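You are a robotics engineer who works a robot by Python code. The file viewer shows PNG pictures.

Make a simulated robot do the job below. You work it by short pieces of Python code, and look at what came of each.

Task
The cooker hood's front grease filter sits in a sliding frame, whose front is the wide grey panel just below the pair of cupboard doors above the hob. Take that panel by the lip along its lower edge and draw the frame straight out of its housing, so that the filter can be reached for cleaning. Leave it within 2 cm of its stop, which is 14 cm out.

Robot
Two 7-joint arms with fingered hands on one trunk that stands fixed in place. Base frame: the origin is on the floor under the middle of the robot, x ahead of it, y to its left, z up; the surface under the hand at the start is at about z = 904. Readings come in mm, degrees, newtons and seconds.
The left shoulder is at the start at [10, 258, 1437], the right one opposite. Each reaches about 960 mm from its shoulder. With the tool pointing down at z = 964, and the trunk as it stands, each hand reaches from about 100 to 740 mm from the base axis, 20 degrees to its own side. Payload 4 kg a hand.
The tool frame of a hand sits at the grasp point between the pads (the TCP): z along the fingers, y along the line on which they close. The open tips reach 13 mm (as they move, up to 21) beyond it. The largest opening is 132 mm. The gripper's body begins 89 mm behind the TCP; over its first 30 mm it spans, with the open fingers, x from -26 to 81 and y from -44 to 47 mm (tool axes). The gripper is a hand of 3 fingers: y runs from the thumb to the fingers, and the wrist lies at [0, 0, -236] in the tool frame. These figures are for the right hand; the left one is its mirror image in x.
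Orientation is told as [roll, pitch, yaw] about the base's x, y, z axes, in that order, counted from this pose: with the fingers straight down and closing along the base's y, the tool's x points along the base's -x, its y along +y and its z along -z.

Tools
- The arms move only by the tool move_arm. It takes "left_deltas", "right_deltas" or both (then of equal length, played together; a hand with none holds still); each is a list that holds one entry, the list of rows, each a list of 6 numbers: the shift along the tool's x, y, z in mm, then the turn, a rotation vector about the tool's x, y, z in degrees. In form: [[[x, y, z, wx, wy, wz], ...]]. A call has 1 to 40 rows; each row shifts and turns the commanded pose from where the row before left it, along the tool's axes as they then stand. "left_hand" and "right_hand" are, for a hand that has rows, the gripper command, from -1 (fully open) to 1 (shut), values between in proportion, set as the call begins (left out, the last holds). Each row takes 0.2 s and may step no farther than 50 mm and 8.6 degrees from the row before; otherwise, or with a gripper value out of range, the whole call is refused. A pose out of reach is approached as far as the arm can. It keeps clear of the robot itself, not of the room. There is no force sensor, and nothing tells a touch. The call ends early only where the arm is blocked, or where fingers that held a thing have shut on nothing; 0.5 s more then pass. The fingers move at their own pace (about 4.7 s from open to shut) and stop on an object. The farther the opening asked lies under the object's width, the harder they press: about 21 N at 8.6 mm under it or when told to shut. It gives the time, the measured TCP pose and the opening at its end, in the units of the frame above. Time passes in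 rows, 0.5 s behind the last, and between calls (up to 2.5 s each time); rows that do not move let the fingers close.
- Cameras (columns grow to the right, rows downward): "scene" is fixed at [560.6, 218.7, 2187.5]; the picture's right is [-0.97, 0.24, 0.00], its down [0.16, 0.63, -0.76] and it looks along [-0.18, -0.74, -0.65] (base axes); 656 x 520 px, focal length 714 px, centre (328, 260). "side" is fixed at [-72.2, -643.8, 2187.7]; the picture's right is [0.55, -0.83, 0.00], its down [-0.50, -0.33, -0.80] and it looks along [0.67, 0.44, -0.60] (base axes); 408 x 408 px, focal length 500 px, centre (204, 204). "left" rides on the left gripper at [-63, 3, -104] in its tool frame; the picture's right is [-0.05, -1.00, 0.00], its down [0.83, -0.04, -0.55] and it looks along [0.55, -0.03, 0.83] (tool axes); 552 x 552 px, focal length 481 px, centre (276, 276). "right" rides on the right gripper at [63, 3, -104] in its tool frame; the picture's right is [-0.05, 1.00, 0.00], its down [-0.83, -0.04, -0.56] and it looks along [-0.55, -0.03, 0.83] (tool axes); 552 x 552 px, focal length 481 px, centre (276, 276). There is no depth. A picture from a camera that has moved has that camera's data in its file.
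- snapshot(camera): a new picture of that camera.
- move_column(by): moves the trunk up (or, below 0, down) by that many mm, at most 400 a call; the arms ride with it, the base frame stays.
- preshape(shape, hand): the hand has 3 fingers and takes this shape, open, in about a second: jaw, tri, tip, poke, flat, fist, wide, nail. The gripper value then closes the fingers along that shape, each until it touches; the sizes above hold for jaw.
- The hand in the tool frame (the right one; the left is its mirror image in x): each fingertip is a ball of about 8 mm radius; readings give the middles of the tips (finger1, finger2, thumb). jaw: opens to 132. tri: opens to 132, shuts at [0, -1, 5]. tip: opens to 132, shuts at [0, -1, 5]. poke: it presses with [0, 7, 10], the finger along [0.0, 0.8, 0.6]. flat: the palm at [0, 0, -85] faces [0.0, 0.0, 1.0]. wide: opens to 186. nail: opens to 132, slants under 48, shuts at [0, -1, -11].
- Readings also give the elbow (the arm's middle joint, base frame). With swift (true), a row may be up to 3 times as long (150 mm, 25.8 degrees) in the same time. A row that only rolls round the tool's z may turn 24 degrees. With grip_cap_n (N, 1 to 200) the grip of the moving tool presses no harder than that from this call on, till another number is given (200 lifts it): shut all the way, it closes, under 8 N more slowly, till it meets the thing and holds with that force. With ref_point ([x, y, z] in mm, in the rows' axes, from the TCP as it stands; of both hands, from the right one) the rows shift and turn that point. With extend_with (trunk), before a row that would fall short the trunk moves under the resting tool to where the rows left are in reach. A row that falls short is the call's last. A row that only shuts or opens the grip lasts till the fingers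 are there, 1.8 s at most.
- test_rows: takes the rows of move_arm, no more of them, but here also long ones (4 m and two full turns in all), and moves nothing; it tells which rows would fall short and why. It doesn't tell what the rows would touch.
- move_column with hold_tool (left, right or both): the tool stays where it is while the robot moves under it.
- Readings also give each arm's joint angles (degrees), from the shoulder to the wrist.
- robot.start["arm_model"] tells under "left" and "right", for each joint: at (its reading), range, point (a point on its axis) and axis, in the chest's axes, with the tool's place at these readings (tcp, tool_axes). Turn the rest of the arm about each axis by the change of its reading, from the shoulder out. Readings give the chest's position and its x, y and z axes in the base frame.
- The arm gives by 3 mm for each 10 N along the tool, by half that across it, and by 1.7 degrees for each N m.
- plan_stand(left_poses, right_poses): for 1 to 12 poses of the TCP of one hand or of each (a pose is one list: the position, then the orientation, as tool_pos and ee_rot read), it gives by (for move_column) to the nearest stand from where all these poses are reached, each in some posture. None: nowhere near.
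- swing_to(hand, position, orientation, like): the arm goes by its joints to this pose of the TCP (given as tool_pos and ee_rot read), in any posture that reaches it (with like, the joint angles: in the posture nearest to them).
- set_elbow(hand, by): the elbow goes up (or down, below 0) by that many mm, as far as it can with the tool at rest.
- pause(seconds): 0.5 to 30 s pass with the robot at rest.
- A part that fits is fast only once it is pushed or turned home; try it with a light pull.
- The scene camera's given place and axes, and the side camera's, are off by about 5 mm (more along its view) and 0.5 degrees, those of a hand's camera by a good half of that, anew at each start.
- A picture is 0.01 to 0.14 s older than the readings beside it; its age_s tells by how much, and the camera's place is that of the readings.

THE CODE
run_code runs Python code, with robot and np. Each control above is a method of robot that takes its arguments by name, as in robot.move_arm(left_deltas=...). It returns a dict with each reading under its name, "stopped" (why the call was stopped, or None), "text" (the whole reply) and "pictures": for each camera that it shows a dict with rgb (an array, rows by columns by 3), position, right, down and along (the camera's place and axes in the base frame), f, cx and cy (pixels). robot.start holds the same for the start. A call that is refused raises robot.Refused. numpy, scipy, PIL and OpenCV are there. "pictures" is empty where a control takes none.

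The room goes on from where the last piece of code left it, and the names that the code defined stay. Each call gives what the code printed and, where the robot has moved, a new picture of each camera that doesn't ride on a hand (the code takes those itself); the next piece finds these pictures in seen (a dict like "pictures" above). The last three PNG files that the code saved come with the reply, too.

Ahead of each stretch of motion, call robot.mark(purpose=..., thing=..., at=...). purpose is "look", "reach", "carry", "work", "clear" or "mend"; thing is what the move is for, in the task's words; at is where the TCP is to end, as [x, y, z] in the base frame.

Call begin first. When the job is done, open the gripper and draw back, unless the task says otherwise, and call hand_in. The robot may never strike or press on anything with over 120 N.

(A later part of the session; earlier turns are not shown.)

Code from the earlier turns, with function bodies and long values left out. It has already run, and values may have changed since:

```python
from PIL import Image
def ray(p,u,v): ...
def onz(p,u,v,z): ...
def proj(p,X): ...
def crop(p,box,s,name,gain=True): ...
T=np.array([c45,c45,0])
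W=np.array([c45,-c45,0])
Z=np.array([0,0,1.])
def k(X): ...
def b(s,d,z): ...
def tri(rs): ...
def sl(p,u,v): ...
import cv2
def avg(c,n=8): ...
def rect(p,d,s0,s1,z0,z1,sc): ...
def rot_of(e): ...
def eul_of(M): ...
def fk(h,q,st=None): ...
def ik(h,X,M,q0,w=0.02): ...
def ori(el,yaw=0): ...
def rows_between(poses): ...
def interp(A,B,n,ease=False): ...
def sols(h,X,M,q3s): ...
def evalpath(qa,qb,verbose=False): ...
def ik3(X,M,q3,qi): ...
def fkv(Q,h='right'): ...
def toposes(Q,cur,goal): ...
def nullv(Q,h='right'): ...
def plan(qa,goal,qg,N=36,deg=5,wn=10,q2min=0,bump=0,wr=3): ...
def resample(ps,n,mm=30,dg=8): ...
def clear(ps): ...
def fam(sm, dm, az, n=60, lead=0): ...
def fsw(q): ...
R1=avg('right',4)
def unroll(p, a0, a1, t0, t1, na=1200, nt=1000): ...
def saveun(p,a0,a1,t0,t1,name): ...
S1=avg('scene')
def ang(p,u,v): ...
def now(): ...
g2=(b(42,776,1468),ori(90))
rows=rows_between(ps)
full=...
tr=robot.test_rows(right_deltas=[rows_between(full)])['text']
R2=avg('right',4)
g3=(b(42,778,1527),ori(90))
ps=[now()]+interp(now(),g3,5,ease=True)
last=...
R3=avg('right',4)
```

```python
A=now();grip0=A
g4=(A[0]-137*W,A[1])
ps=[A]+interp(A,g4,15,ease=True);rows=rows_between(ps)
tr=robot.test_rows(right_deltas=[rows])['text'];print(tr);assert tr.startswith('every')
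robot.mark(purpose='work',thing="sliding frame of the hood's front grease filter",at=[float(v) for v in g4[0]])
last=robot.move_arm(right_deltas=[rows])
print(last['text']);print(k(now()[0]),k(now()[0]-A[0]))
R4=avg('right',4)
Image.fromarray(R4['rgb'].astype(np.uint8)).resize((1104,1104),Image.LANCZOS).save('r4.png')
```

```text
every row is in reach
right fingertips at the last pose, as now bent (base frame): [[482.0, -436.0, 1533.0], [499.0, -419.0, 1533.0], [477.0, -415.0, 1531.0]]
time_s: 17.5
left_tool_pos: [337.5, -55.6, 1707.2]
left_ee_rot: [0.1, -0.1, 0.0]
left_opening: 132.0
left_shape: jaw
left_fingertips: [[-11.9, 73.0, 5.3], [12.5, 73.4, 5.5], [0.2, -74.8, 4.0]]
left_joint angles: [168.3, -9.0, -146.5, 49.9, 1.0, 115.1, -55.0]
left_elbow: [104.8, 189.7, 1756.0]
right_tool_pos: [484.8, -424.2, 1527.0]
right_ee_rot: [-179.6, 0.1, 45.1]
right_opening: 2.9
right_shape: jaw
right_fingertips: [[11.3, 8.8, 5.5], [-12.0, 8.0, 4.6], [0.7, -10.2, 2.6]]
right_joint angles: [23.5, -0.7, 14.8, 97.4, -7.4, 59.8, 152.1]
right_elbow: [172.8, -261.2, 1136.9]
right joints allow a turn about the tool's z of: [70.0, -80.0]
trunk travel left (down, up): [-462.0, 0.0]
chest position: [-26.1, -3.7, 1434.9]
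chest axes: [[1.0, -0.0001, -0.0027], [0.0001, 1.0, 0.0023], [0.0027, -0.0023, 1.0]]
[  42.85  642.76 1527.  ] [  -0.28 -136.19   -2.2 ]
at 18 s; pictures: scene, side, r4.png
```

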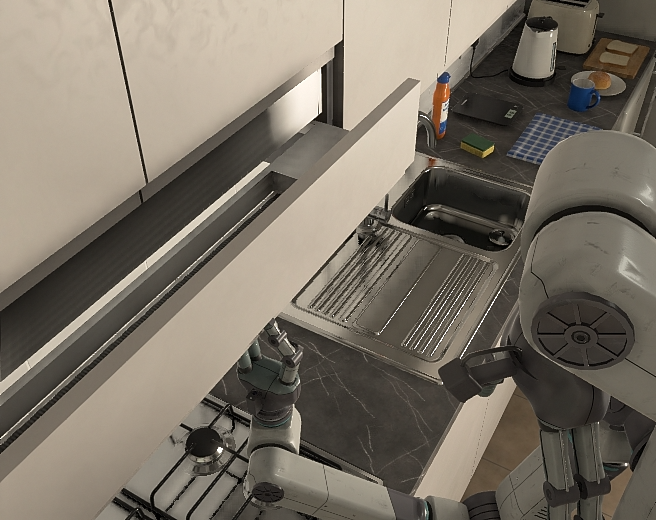

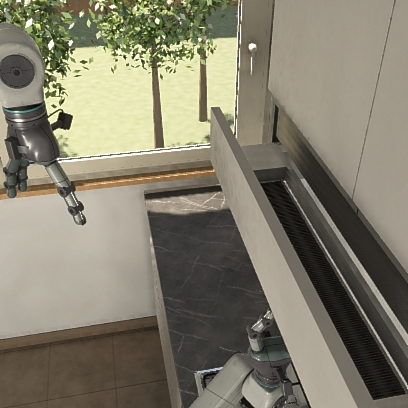

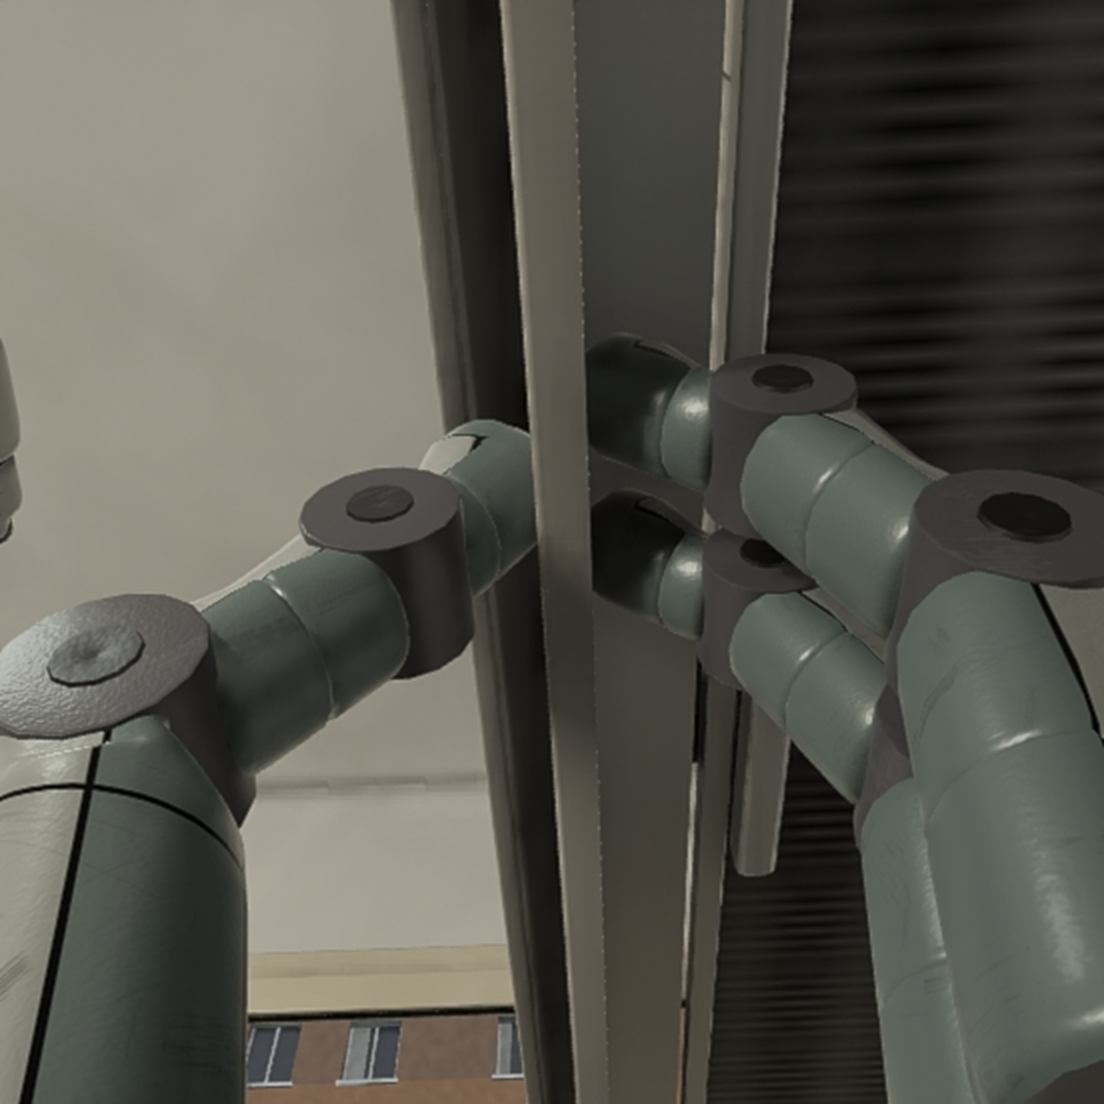

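```python
g5=(b(10,615,1400),ori(85))
def way():
    A=now();c=A[0]-90*Z;ps=[A]
    for i,(X,M) in enumerate(interp(A,g5,9,ease=True)):
        t=(i+1)/9;t=0.5*t+0.5*(3*t*t-2*t**3)
        ps.append(((1-t)**2*A[0]+2*t*(1-t)*c+t*t*g5[0],M))
    return rows_between(ps)
tr=robot.test_rows(right_deltas=[way()])['text'];print(tr);assert tr.startswith('every')
robot.mark(purpose='clear',thing="lip of the hood's front panel",at=[float(v) for v in g5[0]])
last=robot.move_arm(right_deltas=[[[0]*6]],right_hand=0.5)
print(last['stopped'],last['right_opening'],k(now()[0]))
assert last['right_opening']>20
last=robot.move_arm(right_deltas=[way()],right_hand=-1.0)
print(last['text']);print(k(now()[0]))
R5=avg('right',4);S5=avg('scene');D5=avg('side')
Image.fromarray(R5['rgb'].astype(np.uint8)).resize((1104,1104),Image.LANCZOS).save('r5.png')
print(k(R5['position']));saveun(R5,-14,34,0,2.6,'a.png')
crop(S5,(320,40,440,180),7,'b.png')
```

```text
every row is in reach
right fingertips at the last pose, as now bent (base frame): [[440.0, -440.0, 1405.0], [457.0, -424.0, 1405.0], [435.0, -419.0, 1404.0]]
None 34.7 [  43.27  640.21 1528.8 ]
time_s: 21.2
left_tool_pos: [335.5, -54.7, 1706.5]
left_ee_rot: [0.0, -0.1, 0.0]
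left_opening: 132.0
left_shape: jaw
left_fingertips: [[-11.9, 73.0, 5.3], [12.5, 73.4, 5.5], [0.2, -74.8, 4.0]]
left_joint angles: [167.9, -9.2, -146.6, 49.4, 1.0, 115.2, -55.0]
left_elbow: [107.0, 184.9, 1755.7]
right_tool_pos: [444.2, -426.8, 1400.3]
right_ee_rot: [-175.4, 0.0, 44.9]
right_opening: 132.1
right_shape: jaw
right_fingertips: [[12.1, 74.4, 4.6], [-11.1, 74.5, 4.9], [-0.1, -75.9, 4.0]]
right_joint angles: [9.7, -5.1, 17.4, 96.5, -5.7, 71.7, 152.5]
right_elbow: [97.5, -236.0, 1107.4]
right joints allow a turn about the tool's z of: [70.0, -20.0]
trunk travel left (down, up): [-462.0, 0.0]
chest position: [-27.7, -0.5, 1436.6]
chest axes: [[1.0, 0.0, -0.0017], [0.0, 1.0, 0.001], [0.0017, -0.001, 1.0]]
[  12.3   615.89 1400.3 ]
[ -50.7  609.6 1295.8]
at 21 s; pictures: scene, side, r5.png, a.png, b.png
```

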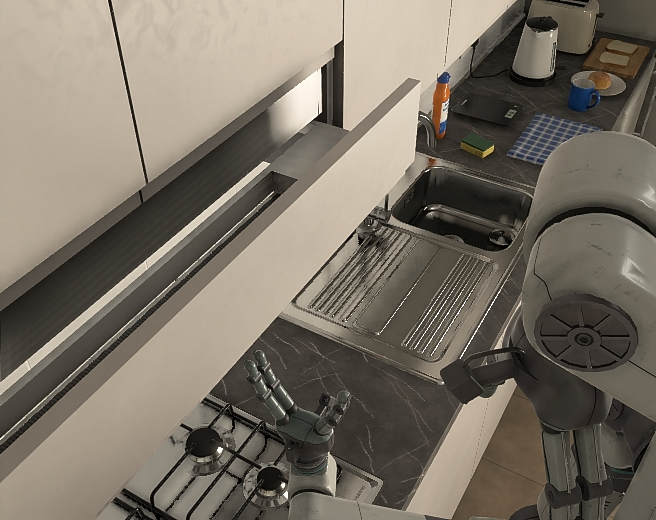

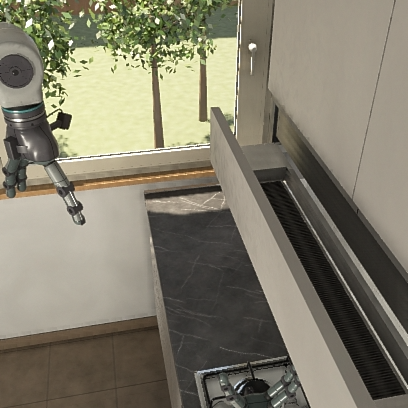

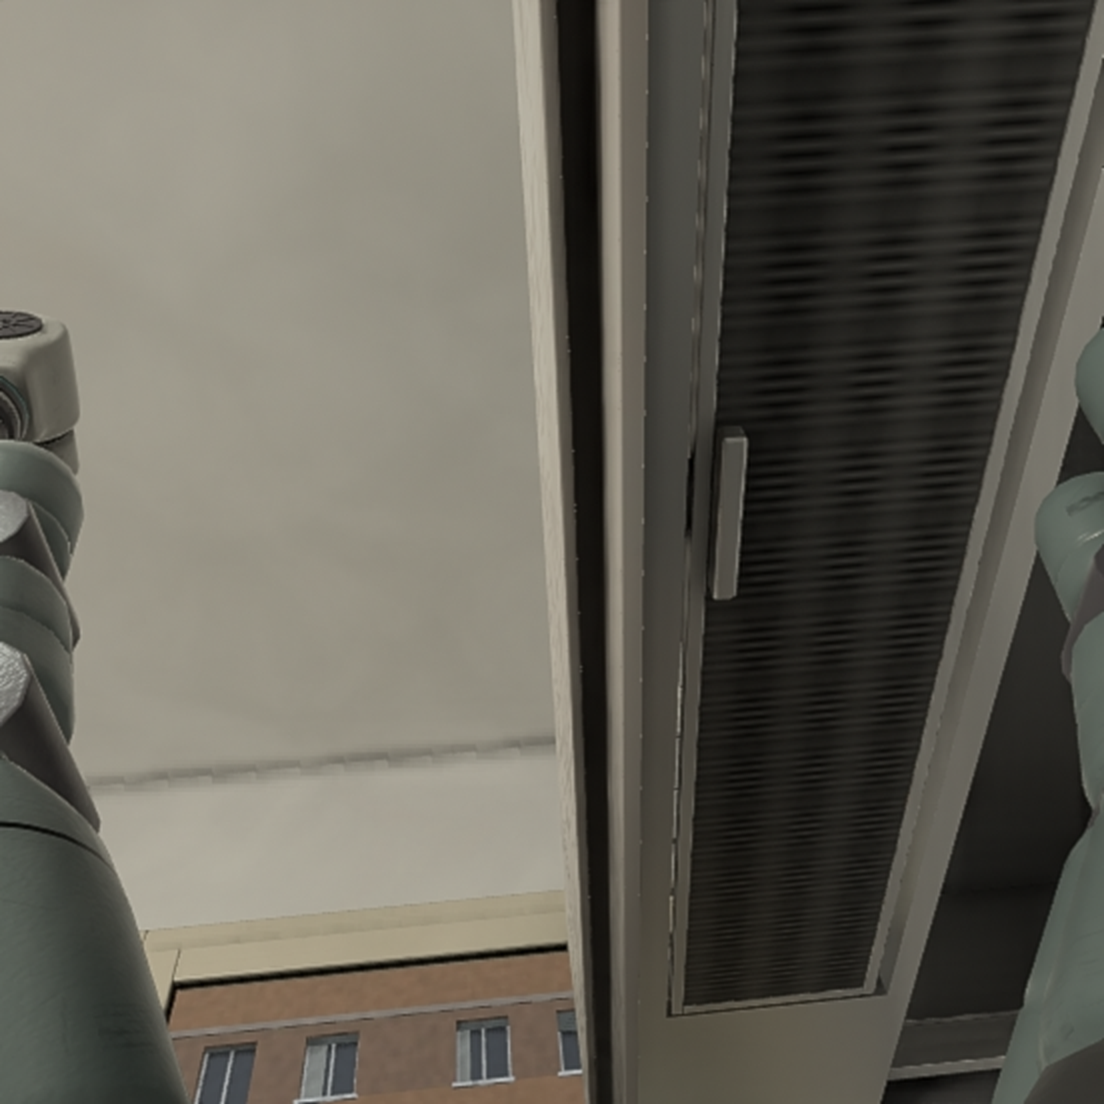

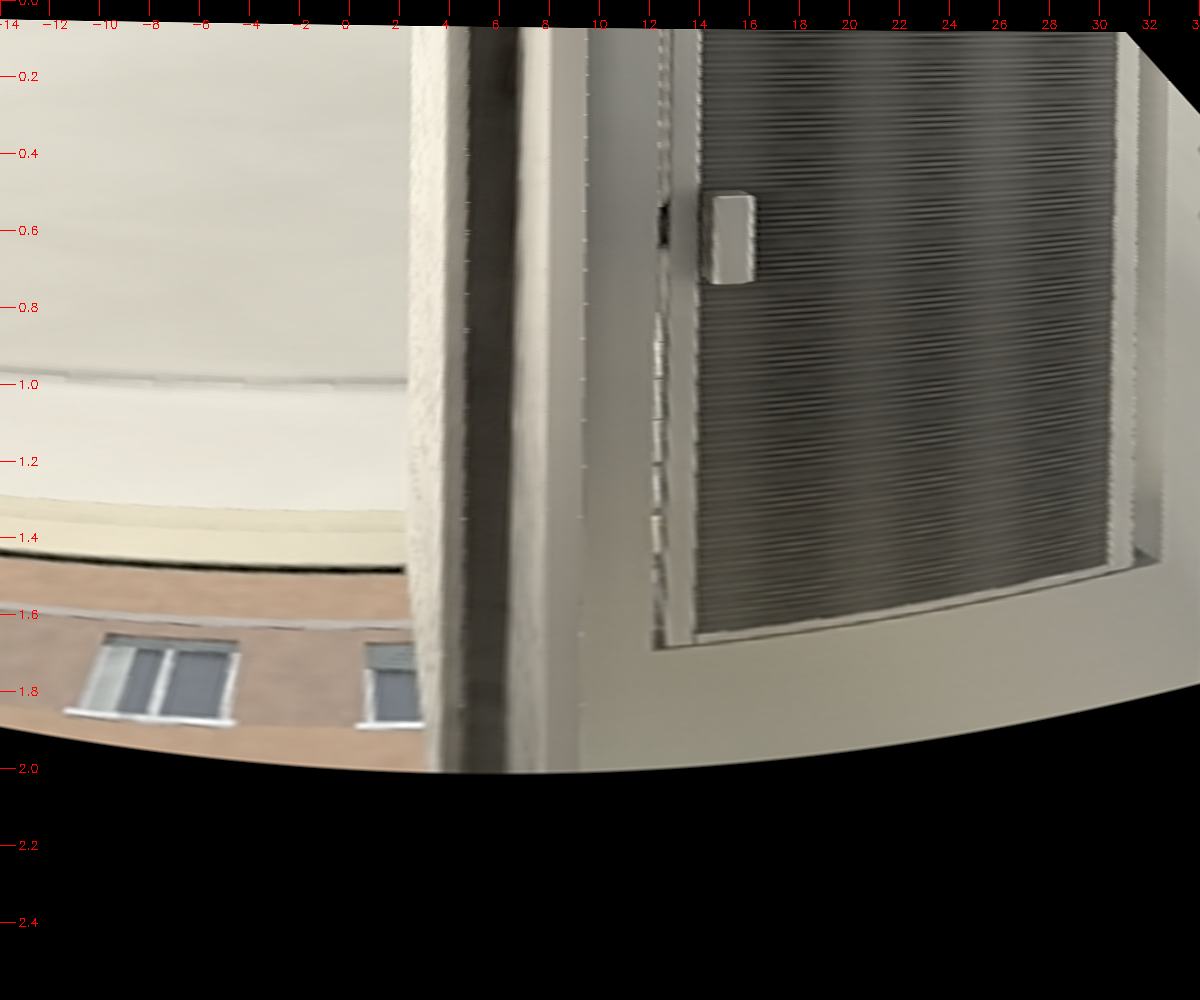

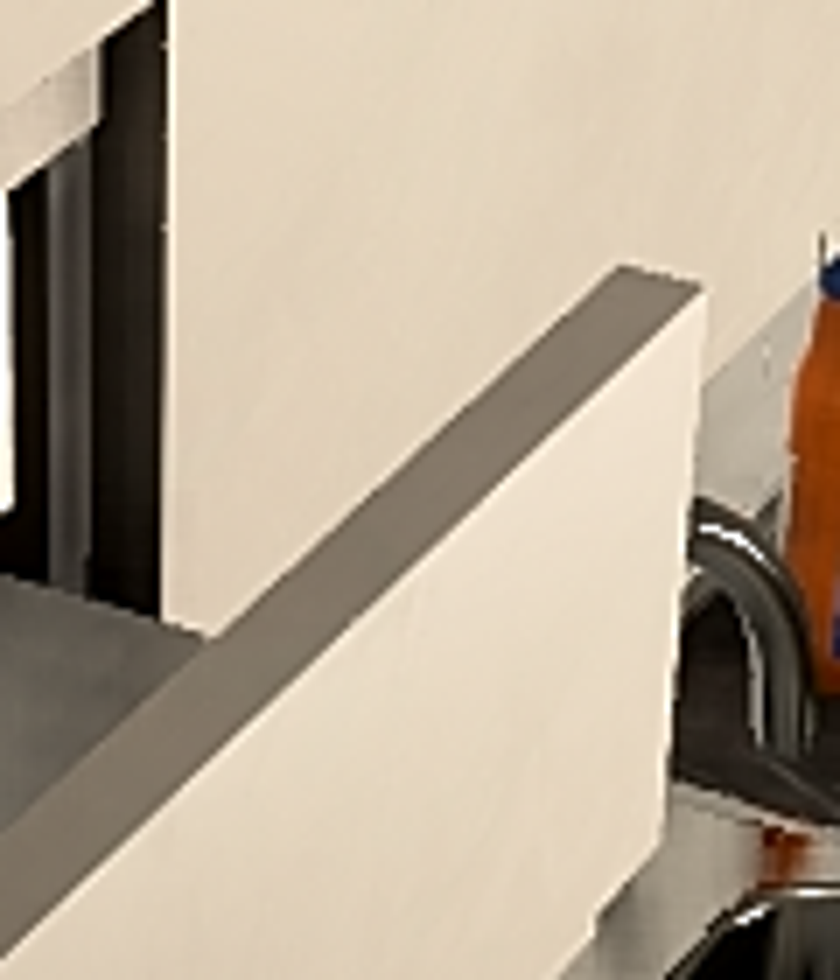

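```python
a=k(onz(S1,280+433/7,20+290/7,1692));c=k(onz(S5,320+706/7,40+287/7,1692));print('scene corner',a,c,c-a)
print('hand cam lip travel',775.1-(609.6+np.tan(np.radians(8.05))*(1518.6-1295.8)))
print('fingertips',[k(now()[0]+now()[1]@np.array(t)) for t in last['right_fingertips']])
```

```text
scene corner [-360.46  767.03 1692.  ] [-364.42  632.3  1692.  ] [  -3.96 -134.73    0.  ]
hand cam lip travel 133.98920765770038
fingertips [array([   0.07,  690.4 , 1398.92]), array([  23.27,  690.56, 1399.21]), array([  12.54,  540.56, 1410.37])]
at 21 s; pictures: none, as the robot has not moved
```

Request:
hand_in()

```text
Handed in.
```

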